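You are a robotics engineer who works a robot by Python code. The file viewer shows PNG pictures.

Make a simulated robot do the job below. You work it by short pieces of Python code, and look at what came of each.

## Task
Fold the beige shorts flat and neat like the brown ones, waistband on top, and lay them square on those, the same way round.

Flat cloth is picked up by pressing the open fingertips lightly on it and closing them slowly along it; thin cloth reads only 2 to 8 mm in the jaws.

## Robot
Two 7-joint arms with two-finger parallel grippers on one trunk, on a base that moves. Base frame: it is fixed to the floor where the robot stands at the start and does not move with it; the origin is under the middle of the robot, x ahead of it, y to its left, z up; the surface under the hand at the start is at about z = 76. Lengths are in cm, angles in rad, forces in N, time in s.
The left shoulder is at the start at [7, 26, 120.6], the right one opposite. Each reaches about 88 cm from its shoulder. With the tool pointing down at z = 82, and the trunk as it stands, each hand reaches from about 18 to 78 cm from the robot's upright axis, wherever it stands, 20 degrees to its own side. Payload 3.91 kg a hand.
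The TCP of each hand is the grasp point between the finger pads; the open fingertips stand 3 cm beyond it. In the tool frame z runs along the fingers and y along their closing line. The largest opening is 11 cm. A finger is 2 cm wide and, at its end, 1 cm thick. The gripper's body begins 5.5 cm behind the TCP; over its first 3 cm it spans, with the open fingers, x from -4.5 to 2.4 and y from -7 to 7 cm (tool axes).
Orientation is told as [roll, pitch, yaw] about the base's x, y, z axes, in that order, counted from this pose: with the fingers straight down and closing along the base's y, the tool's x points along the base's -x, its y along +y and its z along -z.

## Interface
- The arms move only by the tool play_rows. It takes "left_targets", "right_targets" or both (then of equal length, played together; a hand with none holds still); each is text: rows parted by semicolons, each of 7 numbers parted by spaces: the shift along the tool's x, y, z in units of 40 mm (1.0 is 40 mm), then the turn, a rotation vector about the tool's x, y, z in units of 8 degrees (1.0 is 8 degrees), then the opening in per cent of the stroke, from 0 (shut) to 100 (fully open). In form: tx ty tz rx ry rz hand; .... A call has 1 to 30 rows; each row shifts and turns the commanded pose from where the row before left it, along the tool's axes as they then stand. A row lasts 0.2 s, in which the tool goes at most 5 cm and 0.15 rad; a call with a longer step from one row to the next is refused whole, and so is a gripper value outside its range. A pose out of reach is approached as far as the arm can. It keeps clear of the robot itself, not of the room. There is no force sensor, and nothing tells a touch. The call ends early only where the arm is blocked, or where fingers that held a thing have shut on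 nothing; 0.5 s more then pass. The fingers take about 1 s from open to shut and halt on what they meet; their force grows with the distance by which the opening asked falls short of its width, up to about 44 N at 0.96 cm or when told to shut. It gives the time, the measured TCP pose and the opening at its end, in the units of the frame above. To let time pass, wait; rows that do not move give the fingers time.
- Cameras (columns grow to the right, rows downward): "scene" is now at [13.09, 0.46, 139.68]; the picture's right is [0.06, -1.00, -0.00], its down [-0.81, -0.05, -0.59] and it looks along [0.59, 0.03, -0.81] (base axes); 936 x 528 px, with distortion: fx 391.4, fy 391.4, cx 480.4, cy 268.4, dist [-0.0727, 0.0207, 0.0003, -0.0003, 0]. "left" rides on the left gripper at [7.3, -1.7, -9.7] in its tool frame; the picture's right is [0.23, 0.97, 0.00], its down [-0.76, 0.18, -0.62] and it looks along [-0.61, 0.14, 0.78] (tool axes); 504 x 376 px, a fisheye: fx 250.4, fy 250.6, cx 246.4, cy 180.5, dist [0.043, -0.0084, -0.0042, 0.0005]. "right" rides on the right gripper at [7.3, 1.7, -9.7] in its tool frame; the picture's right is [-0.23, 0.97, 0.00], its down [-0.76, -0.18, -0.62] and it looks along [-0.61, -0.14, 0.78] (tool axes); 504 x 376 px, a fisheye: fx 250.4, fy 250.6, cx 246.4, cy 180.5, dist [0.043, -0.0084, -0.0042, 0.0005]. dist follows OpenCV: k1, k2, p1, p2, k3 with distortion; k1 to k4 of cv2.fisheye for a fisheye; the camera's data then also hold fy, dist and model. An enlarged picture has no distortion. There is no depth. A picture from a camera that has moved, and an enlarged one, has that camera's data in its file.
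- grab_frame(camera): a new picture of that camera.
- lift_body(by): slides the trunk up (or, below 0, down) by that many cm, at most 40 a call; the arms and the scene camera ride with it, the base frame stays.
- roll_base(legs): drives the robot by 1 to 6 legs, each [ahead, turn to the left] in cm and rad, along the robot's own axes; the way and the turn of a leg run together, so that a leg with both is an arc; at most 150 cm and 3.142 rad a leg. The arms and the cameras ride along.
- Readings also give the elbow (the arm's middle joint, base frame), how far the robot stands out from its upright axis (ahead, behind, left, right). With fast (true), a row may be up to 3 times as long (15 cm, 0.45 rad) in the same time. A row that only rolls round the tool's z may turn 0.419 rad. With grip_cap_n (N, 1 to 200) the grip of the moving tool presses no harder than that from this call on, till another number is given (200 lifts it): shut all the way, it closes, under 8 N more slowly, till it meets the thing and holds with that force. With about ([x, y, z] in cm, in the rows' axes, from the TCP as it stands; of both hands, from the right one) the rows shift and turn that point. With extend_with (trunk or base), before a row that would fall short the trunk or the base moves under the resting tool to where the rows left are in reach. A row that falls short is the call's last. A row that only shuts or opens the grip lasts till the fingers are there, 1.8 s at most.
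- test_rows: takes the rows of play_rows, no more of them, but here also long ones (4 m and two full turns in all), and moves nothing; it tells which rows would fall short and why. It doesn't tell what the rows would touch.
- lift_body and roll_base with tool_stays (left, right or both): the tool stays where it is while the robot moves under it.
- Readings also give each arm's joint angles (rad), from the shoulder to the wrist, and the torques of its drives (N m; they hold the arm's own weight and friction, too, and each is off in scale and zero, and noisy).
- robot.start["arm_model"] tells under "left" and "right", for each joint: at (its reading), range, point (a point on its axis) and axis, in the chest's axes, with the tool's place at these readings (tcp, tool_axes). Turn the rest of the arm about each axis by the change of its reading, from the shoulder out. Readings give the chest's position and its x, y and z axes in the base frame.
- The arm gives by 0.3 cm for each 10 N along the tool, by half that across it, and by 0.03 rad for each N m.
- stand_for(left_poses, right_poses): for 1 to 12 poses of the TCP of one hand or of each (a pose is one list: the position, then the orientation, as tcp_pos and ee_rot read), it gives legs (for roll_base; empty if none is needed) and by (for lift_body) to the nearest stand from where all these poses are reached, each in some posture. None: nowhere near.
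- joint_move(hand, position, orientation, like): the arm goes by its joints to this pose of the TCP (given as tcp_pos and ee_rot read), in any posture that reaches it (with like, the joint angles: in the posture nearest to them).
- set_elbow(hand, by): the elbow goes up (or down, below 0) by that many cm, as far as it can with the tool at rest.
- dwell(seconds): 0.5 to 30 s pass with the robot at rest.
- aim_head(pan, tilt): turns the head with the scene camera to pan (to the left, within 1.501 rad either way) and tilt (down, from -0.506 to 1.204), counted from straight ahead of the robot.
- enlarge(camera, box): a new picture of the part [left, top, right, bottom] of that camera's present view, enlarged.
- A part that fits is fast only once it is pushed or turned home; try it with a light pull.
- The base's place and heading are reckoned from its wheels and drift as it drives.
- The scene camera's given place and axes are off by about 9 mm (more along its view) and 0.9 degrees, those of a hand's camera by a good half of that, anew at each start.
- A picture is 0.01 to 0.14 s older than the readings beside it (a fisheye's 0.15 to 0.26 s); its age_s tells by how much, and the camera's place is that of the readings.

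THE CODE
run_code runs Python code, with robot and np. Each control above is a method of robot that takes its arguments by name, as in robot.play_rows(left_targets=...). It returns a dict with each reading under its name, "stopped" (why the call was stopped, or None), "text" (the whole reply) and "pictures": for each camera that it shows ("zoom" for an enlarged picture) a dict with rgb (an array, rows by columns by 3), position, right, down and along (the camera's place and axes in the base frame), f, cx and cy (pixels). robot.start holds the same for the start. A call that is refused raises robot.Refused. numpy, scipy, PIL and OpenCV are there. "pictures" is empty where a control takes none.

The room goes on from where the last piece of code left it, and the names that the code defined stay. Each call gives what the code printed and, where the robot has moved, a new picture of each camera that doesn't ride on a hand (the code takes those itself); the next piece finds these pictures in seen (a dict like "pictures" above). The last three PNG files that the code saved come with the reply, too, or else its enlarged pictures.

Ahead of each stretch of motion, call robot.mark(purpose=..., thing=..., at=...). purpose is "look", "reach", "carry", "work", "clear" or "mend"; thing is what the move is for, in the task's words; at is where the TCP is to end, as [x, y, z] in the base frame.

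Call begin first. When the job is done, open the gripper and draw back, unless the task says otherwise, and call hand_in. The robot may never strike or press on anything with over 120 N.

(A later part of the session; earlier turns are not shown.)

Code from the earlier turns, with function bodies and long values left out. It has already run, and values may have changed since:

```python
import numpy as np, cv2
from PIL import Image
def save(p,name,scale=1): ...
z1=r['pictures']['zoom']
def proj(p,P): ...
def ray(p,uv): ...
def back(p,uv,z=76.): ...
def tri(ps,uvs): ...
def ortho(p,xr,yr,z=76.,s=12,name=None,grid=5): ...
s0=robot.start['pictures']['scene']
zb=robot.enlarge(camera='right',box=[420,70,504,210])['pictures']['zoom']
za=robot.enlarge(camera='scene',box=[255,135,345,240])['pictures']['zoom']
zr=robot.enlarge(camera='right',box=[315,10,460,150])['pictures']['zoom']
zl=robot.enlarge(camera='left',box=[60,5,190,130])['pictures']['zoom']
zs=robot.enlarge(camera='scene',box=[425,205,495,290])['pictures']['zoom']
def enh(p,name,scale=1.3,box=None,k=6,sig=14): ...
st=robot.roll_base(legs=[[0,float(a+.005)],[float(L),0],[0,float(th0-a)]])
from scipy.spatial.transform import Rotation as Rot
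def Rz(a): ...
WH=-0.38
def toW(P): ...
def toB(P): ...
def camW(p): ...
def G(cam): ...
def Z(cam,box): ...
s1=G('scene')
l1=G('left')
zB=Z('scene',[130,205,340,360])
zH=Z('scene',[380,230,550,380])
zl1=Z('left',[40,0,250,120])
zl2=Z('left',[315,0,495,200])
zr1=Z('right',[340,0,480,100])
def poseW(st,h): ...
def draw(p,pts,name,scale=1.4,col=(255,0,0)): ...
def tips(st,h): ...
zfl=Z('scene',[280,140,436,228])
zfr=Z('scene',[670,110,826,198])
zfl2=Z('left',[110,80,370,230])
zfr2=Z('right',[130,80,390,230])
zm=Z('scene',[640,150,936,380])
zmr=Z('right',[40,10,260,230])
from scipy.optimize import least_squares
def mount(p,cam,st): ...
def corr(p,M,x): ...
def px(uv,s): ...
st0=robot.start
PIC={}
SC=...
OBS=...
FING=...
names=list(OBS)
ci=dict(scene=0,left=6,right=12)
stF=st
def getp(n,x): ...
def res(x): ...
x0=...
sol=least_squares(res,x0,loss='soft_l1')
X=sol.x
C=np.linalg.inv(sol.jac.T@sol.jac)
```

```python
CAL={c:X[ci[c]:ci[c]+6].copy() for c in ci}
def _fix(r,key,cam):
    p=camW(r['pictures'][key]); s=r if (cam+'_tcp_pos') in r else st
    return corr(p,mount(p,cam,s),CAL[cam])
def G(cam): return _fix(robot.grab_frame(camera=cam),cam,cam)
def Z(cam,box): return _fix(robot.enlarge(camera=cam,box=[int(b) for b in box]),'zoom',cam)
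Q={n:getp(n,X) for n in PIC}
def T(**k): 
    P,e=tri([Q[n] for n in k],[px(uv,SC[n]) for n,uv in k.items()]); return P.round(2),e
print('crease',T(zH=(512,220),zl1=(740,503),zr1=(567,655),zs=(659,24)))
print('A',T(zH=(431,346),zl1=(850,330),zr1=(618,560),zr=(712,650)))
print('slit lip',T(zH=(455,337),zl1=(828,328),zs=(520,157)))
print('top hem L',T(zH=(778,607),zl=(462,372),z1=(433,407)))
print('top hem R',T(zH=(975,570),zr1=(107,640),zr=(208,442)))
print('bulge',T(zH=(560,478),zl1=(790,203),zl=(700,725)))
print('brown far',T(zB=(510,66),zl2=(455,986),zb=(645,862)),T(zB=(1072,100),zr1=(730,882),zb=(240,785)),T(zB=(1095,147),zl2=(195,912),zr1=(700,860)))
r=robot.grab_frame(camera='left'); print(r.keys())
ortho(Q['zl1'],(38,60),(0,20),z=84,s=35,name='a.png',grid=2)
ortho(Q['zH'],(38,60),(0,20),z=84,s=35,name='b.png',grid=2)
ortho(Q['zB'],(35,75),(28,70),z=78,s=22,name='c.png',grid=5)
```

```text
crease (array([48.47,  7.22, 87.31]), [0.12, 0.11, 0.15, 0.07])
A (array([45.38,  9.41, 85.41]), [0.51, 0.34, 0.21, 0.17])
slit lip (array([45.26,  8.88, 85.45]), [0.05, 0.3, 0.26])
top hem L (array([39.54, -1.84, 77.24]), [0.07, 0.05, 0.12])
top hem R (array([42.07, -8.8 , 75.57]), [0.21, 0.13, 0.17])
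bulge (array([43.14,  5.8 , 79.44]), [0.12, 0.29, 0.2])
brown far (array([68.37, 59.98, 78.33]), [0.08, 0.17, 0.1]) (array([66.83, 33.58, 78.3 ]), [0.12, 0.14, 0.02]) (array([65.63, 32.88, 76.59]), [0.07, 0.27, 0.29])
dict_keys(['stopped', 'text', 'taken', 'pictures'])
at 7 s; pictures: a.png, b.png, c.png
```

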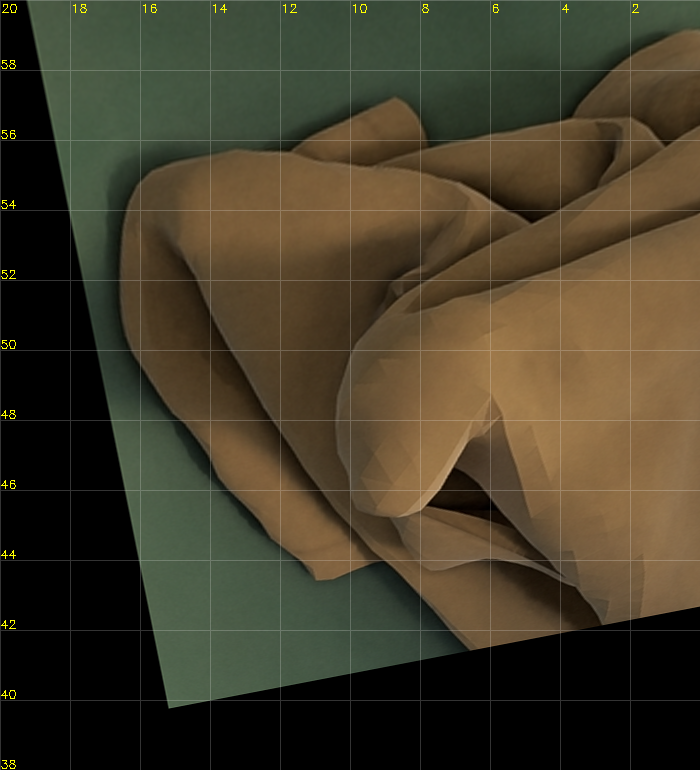

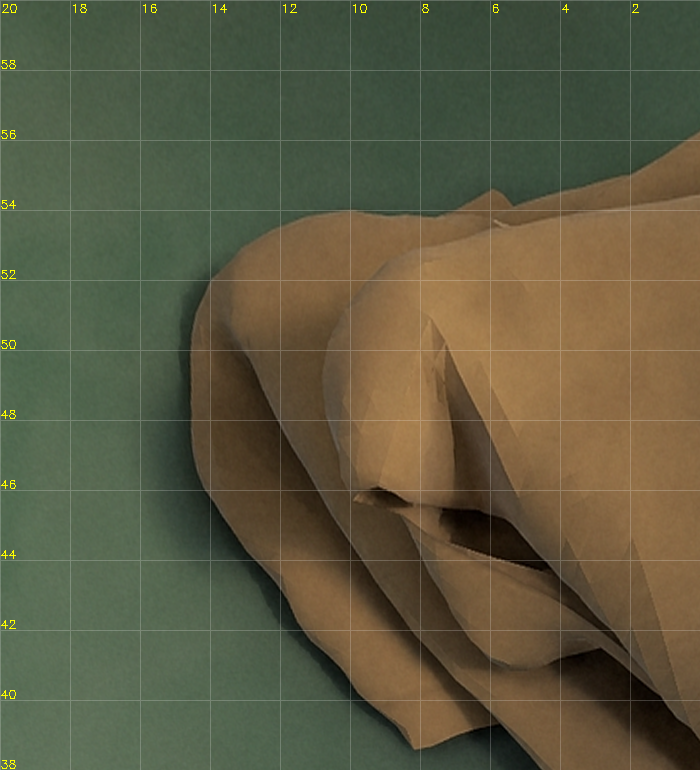

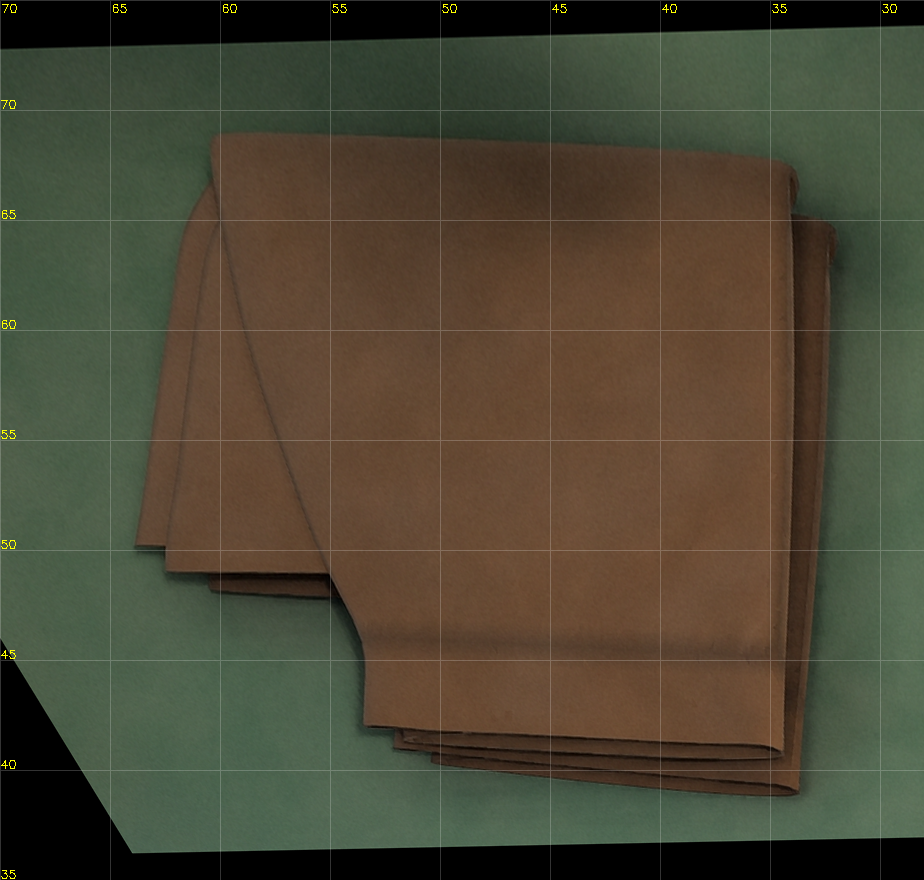

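```python
from scipy.spatial.transform import Slerp
R0=np.diag([-1.,1,-1]); D=np.deg2rad
def ori(yaw=0,az=0,lean=0):
    "yaw about vertical (deg), then fingers lean by lean deg towards azimuth az"
    ax=np.array([np.sin(D(az)),-np.cos(D(az)),0.])
    return Rot.from_rotvec(ax*D(lean)).as_matrix()@Rz(D(yaw))@R0
def tip(h):
    p,R=poseW(st,h); return p+3*R[:,2],R
GRIP={'left':100.,'right':100.}
def sample(h,wps,n,ease=True,start=None,blend=.35):
    """wps: (tip pos,R,grip[,weight]); returns n poses (tip,R,grip) along a smooth path"""
    p,R=start[:2] if start else tip(h); g=start[2] if start else GRIP[h]
    Ps=[p];Rs=[R];gs=[g];ws=[]
    for w in wps:
        Ps.append(np.array(w[0],float) if w[0] is not None else Ps[-1]); Rs.append(w[1] if w[1] is not None else Rs[-1]); gs.append(w[2] if w[2] is not None else gs[-1])
        ang=np.linalg.norm(Rot.from_matrix(Rs[-2].T@Rs[-1]).as_rotvec())
        ws.append(w[3] if len(w)>3 else max(np.linalg.norm(Ps[-1]-Ps[-2]),ang*30,1e-3))
    t=np.r_[0,np.cumsum(ws)]; t=t/t[-1]; Ps=np.array(Ps); sl=Slerp(t,Rot.from_matrix(np.array(Rs)))
    def lin(s): return np.array([np.interp(s,t,Ps[:,k]) for k in range(3)])
    def pos(s):
        for i in range(1,len(t)-1):
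            b=blend*min(t[i]-t[i-1],t[i+1]-t[i])
            if abs(s-t[i])<b:
                u=(s-t[i]+b)/(2*b); return (1-u)**2*lin(t[i]-b)+2*u*(1-u)*Ps[i]+u*u*lin(t[i]+b)
        return lin(s)
    v=np.ones(n)
    if ease and n>=5:
        k=2 if n<12 else 3
        for i in range(k): v[i]=v[-1-i]=(i+1)/(k+1)
    ss=np.clip(np.cumsum(v)/v.sum(),0,1)
    return [(pos(s),sl(s).as_matrix(),float(np.interp(s,t,gs))) for s in ss]
def torows(h,poses):
    p,R=poseW(st,h); out=[];mx=[0,0]
    for q,Rn,g in poses:
        q=q-3*Rn[:,2]; d=R.T@(q-p); w=Rot.from_matrix(R.T@Rn).as_rotvec()
        mx=[max(mx[0],np.linalg.norm(d)),max(mx[1],np.linalg.norm(w))]
        out.append(' '.join('%.4f'%a for a in list(d/4)+list(w/D(8)))+' %.1f'%g); p,R=q,Rn
    return ';'.join(out),mx
def show():
    for h in('left','right'):
        p,R=tip(h); print(h,'tip',p.round(2),'z',R[:,2].round(2),'y',R[:,1].round(2),'w',st[h+'_width'],'q',st[h+'_joint angles'],'tq',st[h+'_joint torques'])
    print('t',st['time_s'],'chest',toW(st['chest position']).round(1),'stopped',st['stopped'])
def play(left=None,right=None,test=False,**kw):
    global st
    a={}
    for h,ps in(('left',left),('right',right)):
        if ps is not None:
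            a[h+'_targets'],mx=torows(h,ps)
            if test: print(h,'rows',len(ps),'max step',np.round(mx,3))
    if test: r=robot.test_rows(**a); print(r['text']); return r
    st=robot.play_rows(**a,**kw)
    for h,ps in(('left',left),('right',right)):
        if ps is not None: GRIP[h]=ps[-1][2]
    if st['stopped']: print(st['text'])
    show(); return st
def mark(purpose,thing,at): robot.mark(purpose=purpose,thing=thing,at=[round(float(a),1) for a in toB(at)])
RA=ori(0,-90,25); print(RA)
gA=np.array([46.8,8.8,83.6])
pre=sample('left',[(gA-RA[:,2]*7,RA,48)],8)
full=pre+sample('left',[(gA,RA,48)],4,start=pre[-1])
play(left=full,test=True)
up=full+sample('left',[([47,8,105],RA,0),([47,8,142],ori(0,-60,50),0)],18,start=full[-1])
play(left=up,test=True)
```

```text
[[-1.     0.     0.   ]
 [-0.     0.906 -0.423]
 [-0.    -0.423 -0.906]]
left rows 12 max step [2.066 0.073]
every row is in reach
left rows 30 max step [3.894 0.073]
left hand would fall short: row 17, 18, 19, 20, 21, 22, 23, 24, 25, 26, 27 (row 17: joint 5, 7 at its end (1 is at the shoulder); short by 3.7 cm and 0.0 rad; another posture of the arm reaches the last pose; with extend_with the robot looks for a place from which the rows are in reach)
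at 7 s; pictures: scene
```

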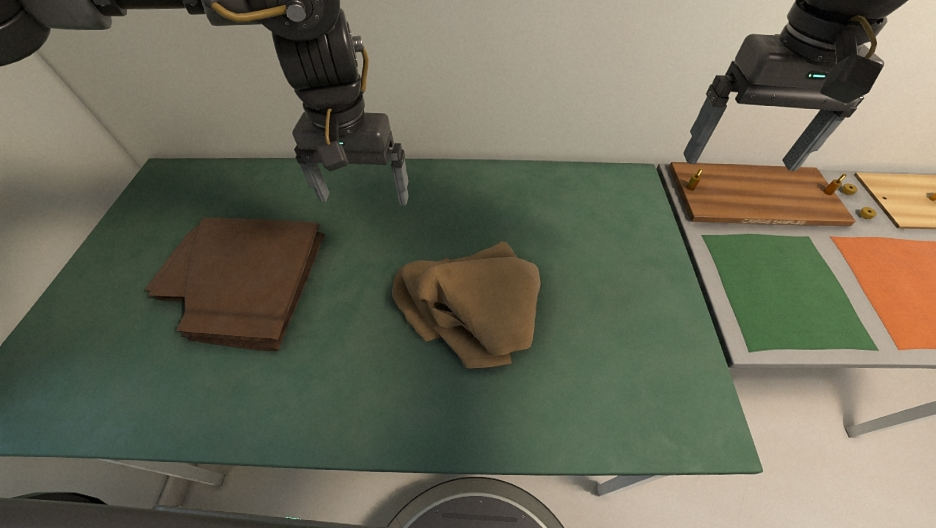

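```python
AM=robot.start['arm_model']
def chestW():
    return toW(st['chest position']), Rz(-WH)@np.array(st['chest axes']).T
print(chestW())
def fk(h,q,full=False):
    m=AM[h]; R=np.eye(3); t=np.zeros(3); pts=[];axs=[]
    for i in range(7):
        a=np.array(m['axis'][i]); a=a/np.linalg.norm(a); p=np.array(m['point'][i])
        pts.append(R@p+t); axs.append(R@a)
        Ri=Rot.from_rotvec(a*(q[i]-m['at'][i])).as_matrix()
        t=R@(p-Ri@p)+t; R=R@Ri
    P=R@np.array(m['tcp'])+t; Rt=R@np.array(m['tool_axes']).T
    return (P,Rt,np.array(pts),np.array(axs)) if full else (P,Rt)
def ik(h,tp,R,q0,ch=None,it=60,mid=0.05):
    c,Rc=ch if ch else chestW(); P=Rc.T@(np.array(tp,float)-3*R[:,2]-c); R=Rc.T@R
    rg=np.array(AM[h]['range']); q=np.array(q0,float); cen=rg.mean(1); half=(rg[:,1]-rg[:,0])/2
    for k in range(it):
        p,Rt,pts,axs=fk(h,q,True)
        e=np.r_[P-p,30*Rot.from_matrix(R@Rt.T).as_rotvec()]
        J=np.vstack([np.cross(axs,p-pts).T,30*axs.T])
        if np.linalg.norm(e)<.03 and k>3: break
        act=np.ones(7)
        for _ in range(2):
            Ja=J*act; Ji=Ja.T@np.linalg.inv(Ja@Ja.T+1.0*np.eye(6))
            dq=Ji@e+(np.eye(7)-Ji@Ja)@(-mid*((q-cen)/half)**5*act)
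            act=act*~(((q<=rg[:,0]+.03)&(dq<0))|((q>=rg[:,1]-.03)&(dq>0)))
        dq*=min(1,.3/np.abs(dq).max()); q=np.clip(q+dq,rg[:,0]+.03,rg[:,1]-.03)
    return q,np.linalg.norm(e),Rc@pts[3]+c
def track(h,poses,q0=None,ch=None,every=3):
    q=np.array(st[h+'_joint angles'] if q0 is None else q0)
    for i,(p,R,g) in enumerate(poses):
        q,e,el=ik(h,p,R,q,ch,it=25)
        if i%every==0 or i==len(poses)-1 or e>.5: print(i,p.round(0),q.round(2),'err %.1f'%e,'elbow',el.round(0))
    return q
print(fk('left',st['left_joint angles'])[0]); 
track('left',up)
for yaw in(-60,-30,0,30,60,90,180):
    for h,P in(('left',[47,10,77]),('right',[47,-10,77])):
        q=np.array(st[h+'_joint angles'])
        for y in np.linspace(0,yaw,8): q,e,el=ik(h,P,ori(y),q)
        print(h,yaw,q.round(2),round(e,1),el.round(0))
```

```text
(array([  0.  ,   0.  , 120.58]), array([[ 0.999,  0.042,  0.   ],
       [-0.042,  0.999,  0.   ],
       [-0.   , -0.   ,  1.   ]]))
[ 54.229  19.9   -20.06 ]
0 [55. 17. 97.] [ 1.89  0.45 -1.89  1.73 -1.33  0.26  2.84] err 0.0 elbow [ 42.  38. 131.]
3 [51. 15. 94.] [ 1.78  0.58 -1.82  1.91 -1.17  0.16  2.94] err 0.0 elbow [ 42.  42. 127.]
6 [47. 12. 90.] [ 1.61  0.69 -1.75  2.05 -1.02  0.03  2.96] err 0.0 elbow [ 40.  46. 121.]
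9 [47. 10. 87.] [ 1.49  0.66 -1.72  2.01 -0.99 -0.05  2.92] err 0.0 elbow [ 41.  45. 118.]
12 [47.  9. 85.] [ 1.41  0.62 -1.68  1.97 -1.   -0.1   2.9 ] err 0.0 elbow [ 41.  44. 115.]
15 [47.  8. 93.] [ 1.31  0.59 -1.19  2.01 -1.44 -0.02  2.97] err 1.3 elbow [ 41.  44. 113.]
16 [47.  8. 97.] [ 1.41  0.59 -1.2   2.   -1.44  0.08  2.97] err 1.8 elbow [ 42.  43. 116.]
17 [ 47.   8. 101.] [ 1.51  0.62 -1.2   1.97 -1.44  0.19  2.97] err 10.0 elbow [ 42.  41. 115.]
18 [ 47.   8. 105.] [ 1.62  0.62 -1.23  1.94 -1.44  0.29  2.97] err 10.1 elbow [ 42.  42. 118.]
19 [ 47.   8. 109.] [ 1.51  0.57 -0.89  1.93 -1.44  0.25  2.97] err 4.2 elbow [ 41.  45. 125.]
20 [ 47.   8. 113.] [ 1.75  0.65 -1.16  1.93 -1.44  0.37  2.97] err 10.6 elbow [ 42.  43. 123.]
21 [ 47.   8. 117.] [ 1.65  0.59 -0.84  1.9  -1.44  0.33  2.97] err 4.9 elbow [ 39.  45. 130.]
22 [ 47.   8. 121.] [ 1.9   0.66 -1.13  1.87 -1.44  0.45  2.97] err 10.8 elbow [ 41.  43. 128.]
23 [ 47.   8. 124.] [ 1.82  0.59 -0.82  1.83 -1.44  0.38  2.97] err 5.1 elbow [ 37.  46. 134.]
24 [ 47.   8. 128.] [ 2.06  0.66 -1.12  1.79 -1.44  0.5   2.97] err 10.6 elbow [ 39.  43. 133.]
25 [ 47.   8. 132.] [ 1.98  0.58 -0.82  1.73 -1.44  0.41  2.97] err 4.8 elbow [ 35.  45. 139.]
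26 [ 47.   8. 136.] [ 2.21  0.64 -1.12  1.67 -1.44  0.53  2.97] err 10.4 elbow [ 37.  43. 138.]
27 [ 47.   8. 139.] [ 2.11  0.56 -0.82  1.63 -1.44  0.4   2.97] err 4.1 elbow [ 33.  45. 142.]
28 [ 47.   8. 141.] [ 2.29  0.62 -1.12  1.59 -1.44  0.54  2.97] err 10.2 elbow [ 36.  42. 141.]
29 [ 47.   8. 142.] [ 2.17  0.54 -0.82  1.58 -1.44  0.39  2.97] err 3.7 elbow [ 32.  44. 144.]
left -60 [ 1.44  0.28 -1.9   1.74 -1.23 -0.18  2.02] 0.0 [ 45.  32. 115.]
right -60 [ 1.27 -0.37 -1.61  0.06 -1.44 -0.08  2.97] 12.0 [ 39. -11. 110.]
left -30 [ 1.41  0.29 -1.85  1.74 -1.28 -0.2   2.53] 0.0 [ 45.  32. 114.]
right -30 [ 1.15  0.21 -1.44  1.3  -1.44 -0.32  2.97] 7.0 [ 40. -33. 106.]
left 0 [ 1.29  0.31 -1.64  1.69 -1.44 -0.28  2.97] 0.5 [ 44.  33. 110.]
right 0 [ 1.38  0.19 -1.78  1.62 -1.33 -0.2   2.96] 0.0 [ 43. -32. 113.]
left 30 [ 1.09  0.35 -1.36  1.4  -1.44 -0.35  2.97] 8.2 [ 41.  34. 104.]
right 30 [ 1.42  0.18 -1.86  1.64 -1.27 -0.17  2.46] 0.0 [ 43. -32. 114.]
left 60 [ 0.5   0.03 -0.42  1.31 -1.44 -1.4   2.97] 13.3 [29. 25. 89.]
right 60 [ 1.45  0.17 -1.91  1.65 -1.22 -0.14  1.95] 0.0 [ 43. -31. 115.]
left 90 [ 0.2  -0.15 -0.21  1.81 -0.24 -1.98  2.06] 3.7 [19. 22. 84.]
right 90 [ 1.48  0.16 -1.97  1.65 -1.17 -0.12  1.45] 0.0 [ 43. -31. 116.]
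left 180 [ 0.39  0.1  -0.73  1.7   0.93 -1.98  2.97] 5.5 [24. 27. 86.]
right 180 [ 1.57  0.12 -2.11  1.68 -1.03 -0.06 -0.07] 0.0 [ 44. -30. 119.]
at 7 s; pictures: none, as the robot has not moved
```

```python
RA=ori(-15,-105,25)
gA=np.array([46.8,8.8,83.6])
pre=sample('left',[(gA-RA[:,2]*7,RA,48)],8)
full=pre+sample('left',[(gA,RA,48)],4,start=pre[-1])
up=full+sample('left',[([47,8,100],ori(-40,-105,25),0),([47,8,140],ori(-90,-90,45),0)],18,start=full[-1])
play(left=up,test=True); track('left',up)
mark('reach','beige shorts',gA-3*RA[:,2])
play(left=pre)
l=G('left'); zz=Z('left',[150,10,350,210]); 
draw(zz,[gA+RA[:,1]*s*2.64+RA[:,0]*x for s in(-1,1) for x in (-1,1)]+[[45.36,9.81,84.59],[48.47,7.22,87.31]],'a.png',2); save(l,'b.png',2)
```

```text
left rows 30 max step [3.761 0.1  ]
every row is in reach
0 [55. 17. 97.] [ 1.89  0.45 -1.89  1.72 -1.33  0.27  2.82] err 0.0 elbow [ 43.  38. 131.]
3 [51. 15. 94.] [ 1.78  0.56 -1.84  1.85 -1.17  0.22  2.78] err 0.0 elbow [ 42.  42. 127.]
6 [48. 12. 90.] [ 1.63  0.64 -1.78  1.93 -1.03  0.18  2.67] err 0.0 elbow [ 41.  45. 122.]
9 [47. 10. 87.] [ 1.53  0.61 -1.76  1.9  -1.    0.11  2.63] err 0.0 elbow [ 41.  44. 119.]
12 [47.  9. 85.] [ 1.46  0.58 -1.73  1.87 -1.    0.06  2.6 ] err 0.0 elbow [ 42.  42. 116.]
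15 [47.  8. 93.] [ 1.61  0.59 -1.66  1.96 -1.09  0.18  2.51] err 0.0 elbow [ 42.  43. 122.]
18 [ 47.   8. 104.] [ 1.83  0.61 -1.59  2.   -1.14  0.37  2.36] err 0.0 elbow [ 41.  43. 129.]
21 [ 47.   8. 116.] [ 2.03  0.66 -1.51  1.97 -1.13  0.55  2.18] err 0.0 elbow [ 37.  45. 135.]
24 [ 47.   8. 127.] [ 2.21  0.66 -1.48  1.82 -1.13  0.74  1.94] err 0.0 elbow [ 34.  46. 140.]
27 [ 47.   8. 137.] [ 2.38  0.62 -1.52  1.58 -1.13  0.93  1.66] err 0.0 elbow [ 31.  44. 144.]
29 [ 47.   8. 140.] [ 2.43  0.59 -1.56  1.5  -1.12  1.    1.57] err 0.0 elbow [ 30.  43. 146.]
left tip [47.55 11.71 89.96] z [-0.11 -0.4  -0.91] y [ 0.23  0.88 -0.42] w 5.29 q [1.676, 0.639, -1.874, 1.936, -0.934, 0.202, 2.676] tq [20.43, -1.15, 8.03, -1.55, 0.8, 0.32, -0.25]
right tip [ 49.74 -30.16 110.19] z [ 0.  0. -1.] y [0.04 1.   0.  ] w 11.0 q [2.325, 0.567, -2.143, 1.812, -1.304, 0.572, 2.71] tq [12.77, -3.14, 6.76, -4.0, 0.0, -0.05, -0.03]
t 9.1 chest [ -0.   -0.  120.6] stopped None
at 9 s; pictures: scene, a.png, b.png
```

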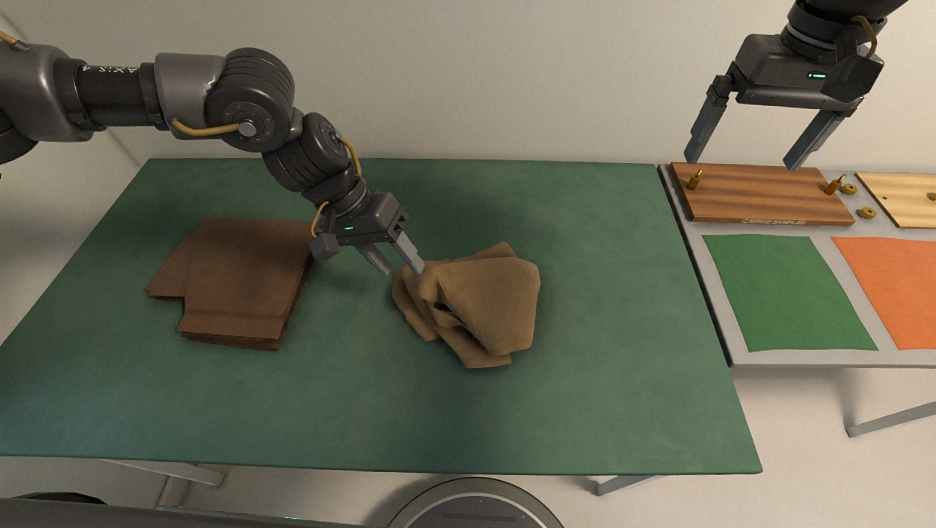

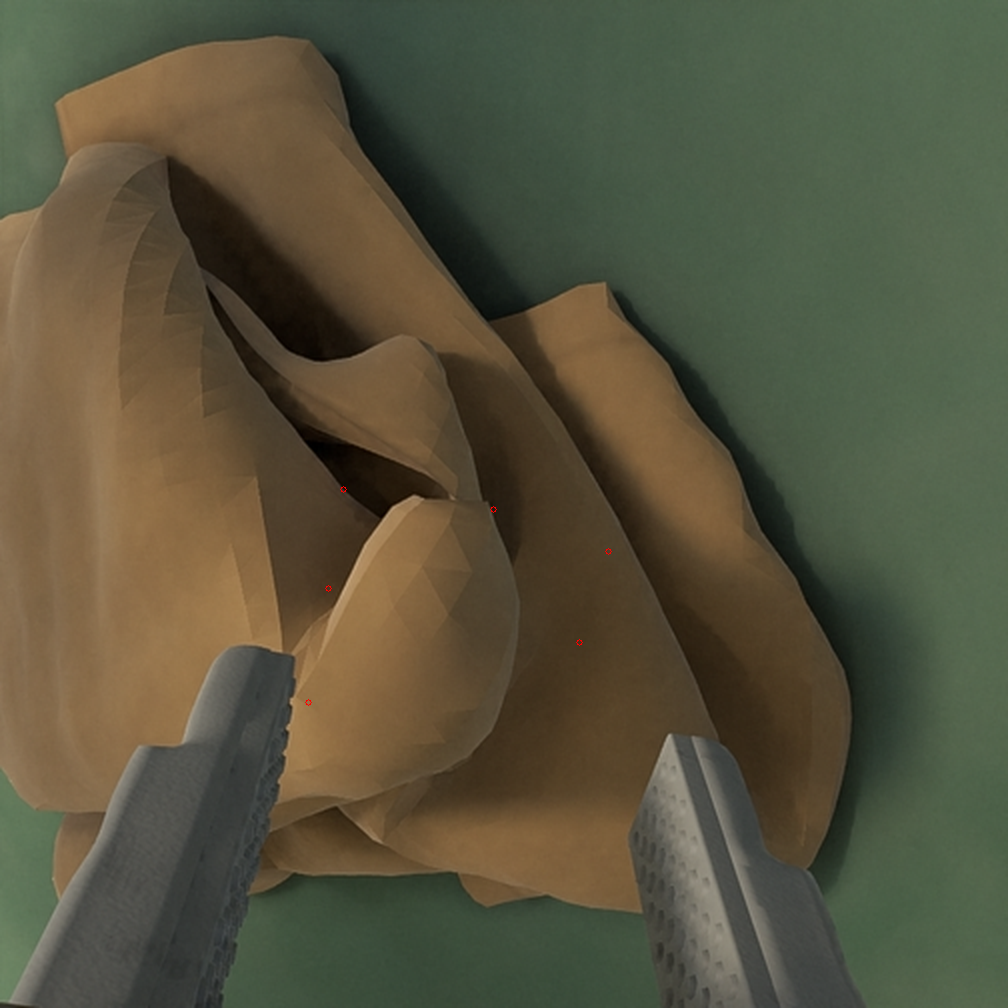

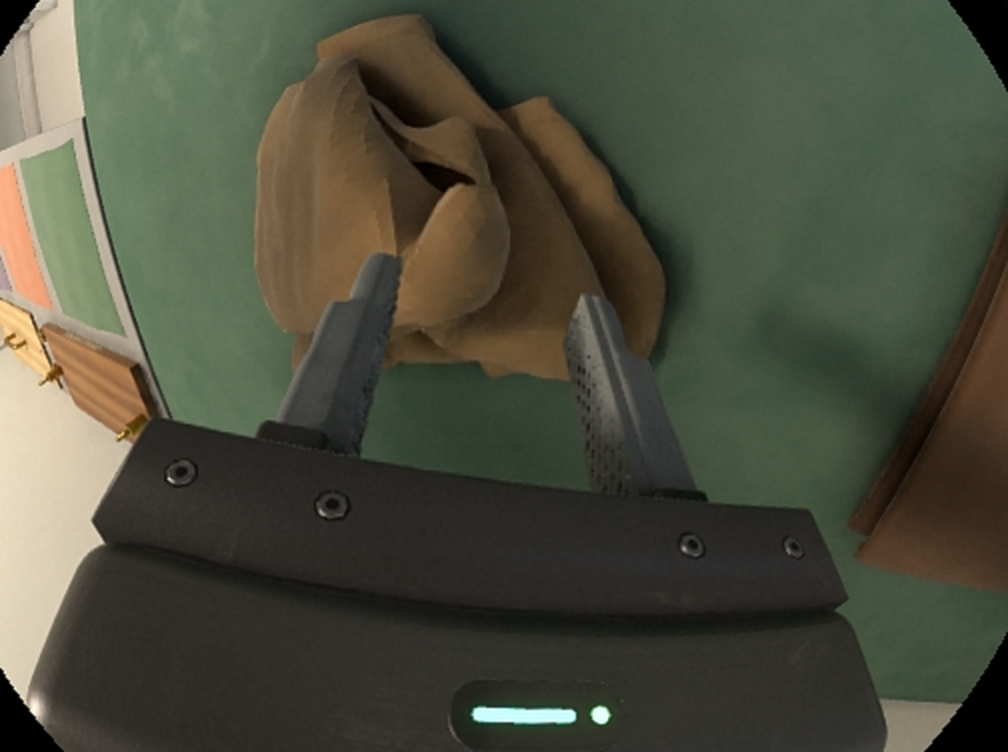

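```python
def hold(ps,gs): return ps+[(ps[-1][0],ps[-1][1],g) for g in gs]
gA=np.array([46.8,8.7,83.6])
ps=hold(sample('left',[(gA,RA,48)],5),[30,15,0,0])
play(left=ps)
zz=Z('left',[150,40,350,240]); save(zz,'a.png',2)
zs2=Z('scene',[380,230,550,380]); save(zs2,'b.png',1.3)
```

```text
left tip [46.85  8.64 83.57] z [-0.11 -0.41 -0.91] y [ 0.23  0.87 -0.42] w 0.49 q [1.553, 0.552, -1.929, 1.874, -0.836, 0.086, 2.649] tq [20.06, -1.44, 7.5, -0.48, 0.77, 0.3, -0.21]
right tip [ 49.73 -30.18 110.19] z [ 0.  0. -1.] y [0.04 1.   0.  ] w 11.0 q [2.327, 0.567, -2.143, 1.81, -1.306, 0.574, 2.709] tq [12.95, -2.8, 6.75, -4.04, 0.0, -0.04, -0.03]
t 16.8 chest [ -0.   -0.  120.5] stopped None
at 17 s; pictures: scene, a.png, b.png
```

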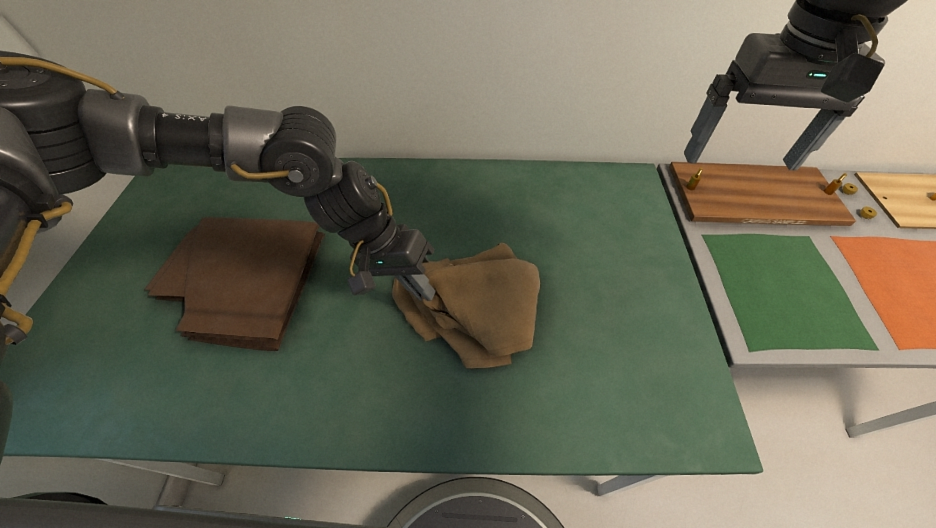

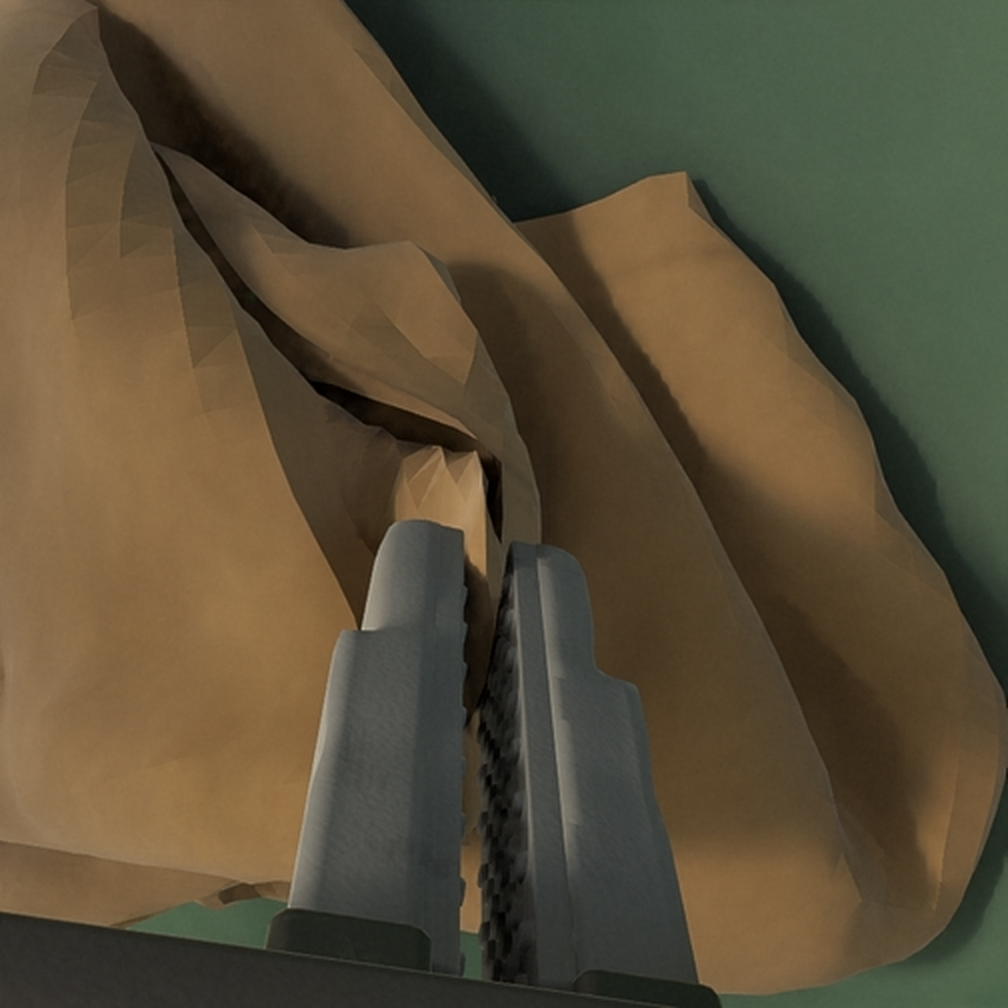

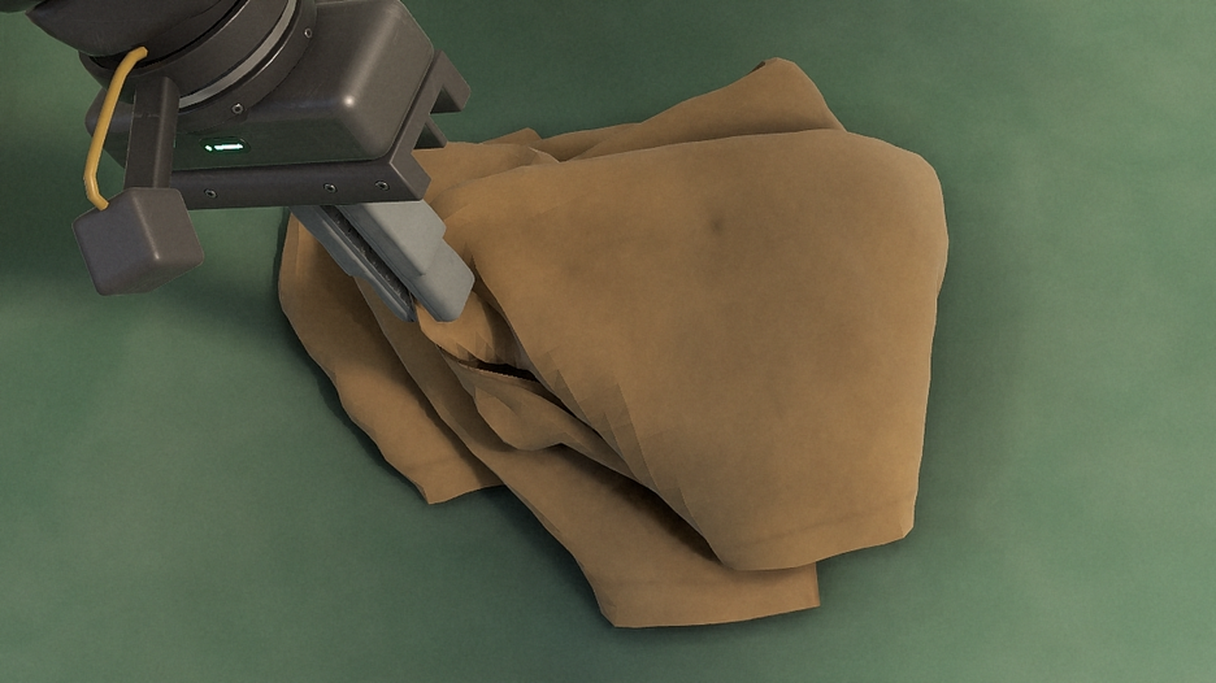

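```python
RH=ori(-90,-90,40)
ps=sample('left',[([48,7,100],ori(-40,-105,25),0),([50,5,141],RH,0)],22)
r=play(left=ps,test=True)
if 'every row' in r['text']:
    mark('work','beige shorts',np.array([50,5,141])-3*RH[:,2])
    play(left=ps)
    save(G('left'),'a.png',2); save(G('right'),'b.png',2)
```

```text
left rows 22 max step [3.035 0.08 ]
every row is in reach
left tip [ 49.8    5.1  141.07] z [-0.   -0.64 -0.77] y [ 1. -0. -0.] w 0.46 q [2.541, 0.4, -1.822, 1.285, -1.056, 1.152, 1.491] tq [17.08, -1.26, 6.11, -7.47, 1.23, 0.17, -0.06]
right tip [ 49.74 -30.17 110.18] z [ 0.  0. -1.] y [0.04 1.   0.  ] w 11.0 q [2.325, 0.567, -2.143, 1.812, -1.304, 0.572, 2.71] tq [12.86, -2.43, 6.84, -4.02, 0.0, -0.03, -0.02]
t 21.7 chest [ -0.   -0.  120.6] stopped None
at 22 s; pictures: scene, a.png, b.png
```

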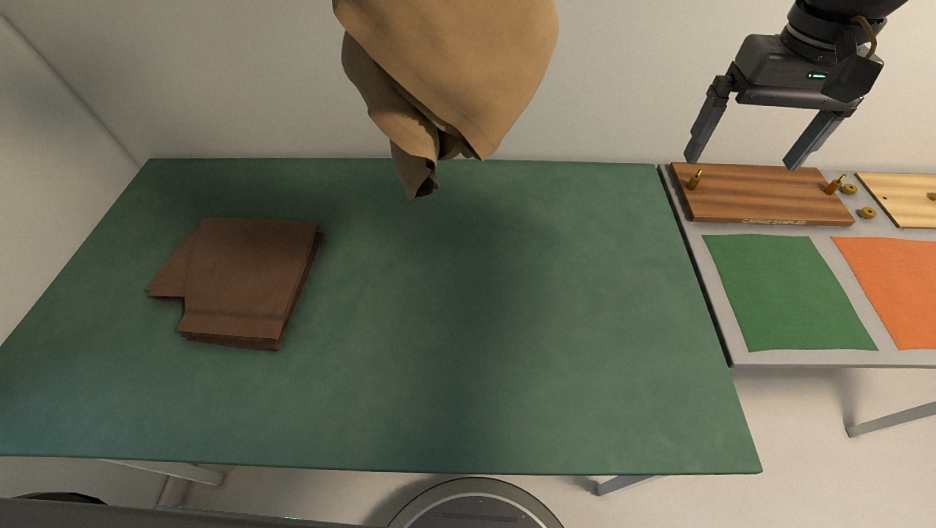

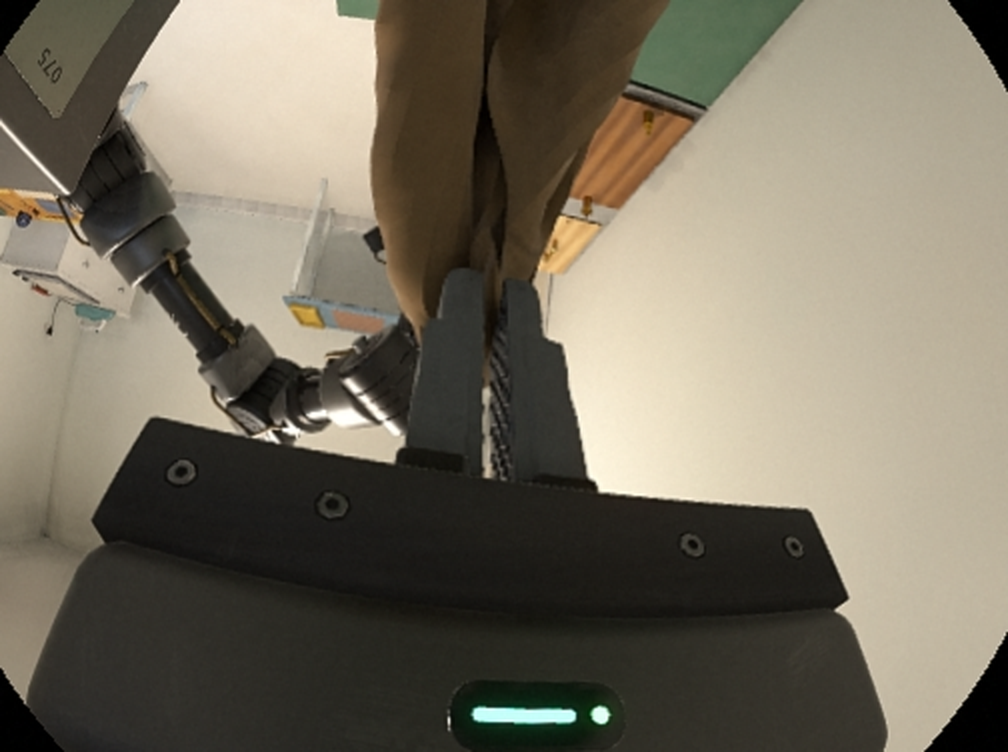

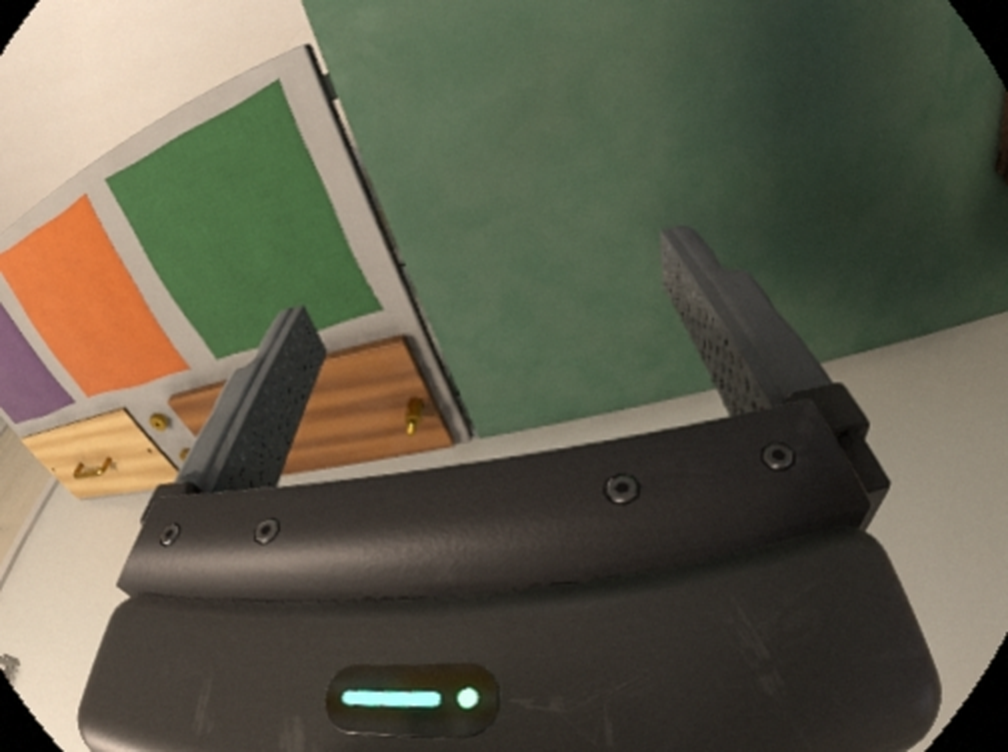

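```python
mark('look','beige shorts',poseW(st,'left')[0])
st=robot.aim_head(pan=0.1,tilt=0.5); print(st['text'])
s2=G('scene'); zh=Z('scene',[300,10,640,430]); save(zh,'a.png',1.6)
```

```text
time_s: 23.5
left_tcp_pos: [64.78, 4.06, 143.34]
left_ee_rot: [-0.002, -0.695, -1.951]
left_width: 0.46
left_joint angles: [2.541, 0.398, -1.824, 1.283, -1.056, 1.152, 1.491]
left_joint torques: [17.34, -2.57, 5.38, -6.99, 1.26, 0.23, -0.23]
left_elbow: [56.9, 39.2, 149.9]
right_tcp_pos: [50.86, -30.41, 113.18]
right_ee_rot: [0.0, 0.002, -0.422]
right_width: 11.0
right_joint angles: [2.325, 0.567, -2.143, 1.812, -1.304, 0.572, 2.71]
right_joint torques: [12.82, -2.91, 6.74, -4.11, -0.02, -0.03, -0.04]
right_elbow: [27.3, -37.5, 142.2]
trunk travel left (down, up): [-71.6, 22.4]
robot x, y, heading: [15.91, 15.97, -0.426]
stands out: [56.0, 28.0, 46.0, 52.0]
chest position: [15.84, 16.03, 120.58]
chest axes: [[0.9122, -0.4096, -0.0004], [0.4096, 0.9122, 0.0], [0.0004, -0.0002, 1.0]]
head pan, tilt: [0.101, 0.499]
at 24 s; pictures: scene, a.png
```

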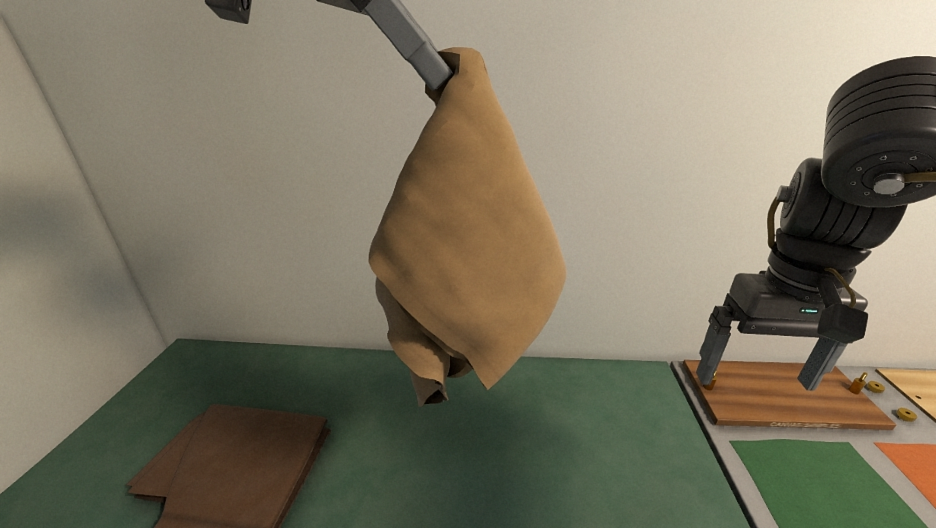

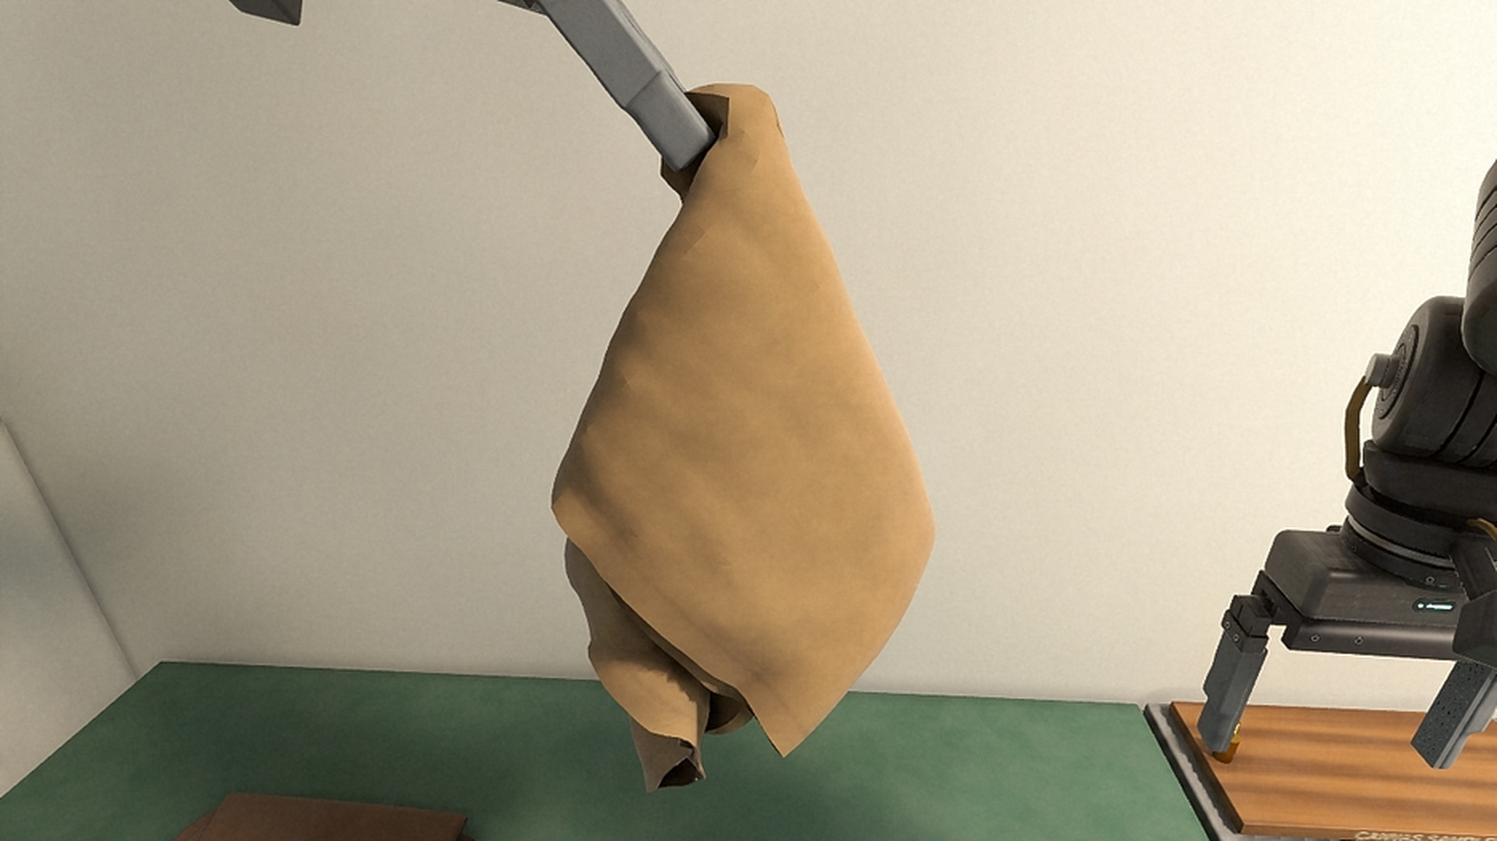

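```python
zh2=Z('scene',[365,285,540,420]); a=zh2['rgb']; save(zh2,'a.png',1.5)
lz=Z('left',[150,0,380,170]); save(lz,'b.png',2)
rz=Z('right',[380,0,504,130]); save(rz,'c.png',2)
```

```text
at 26 s; pictures: a.png, b.png, c.png
```

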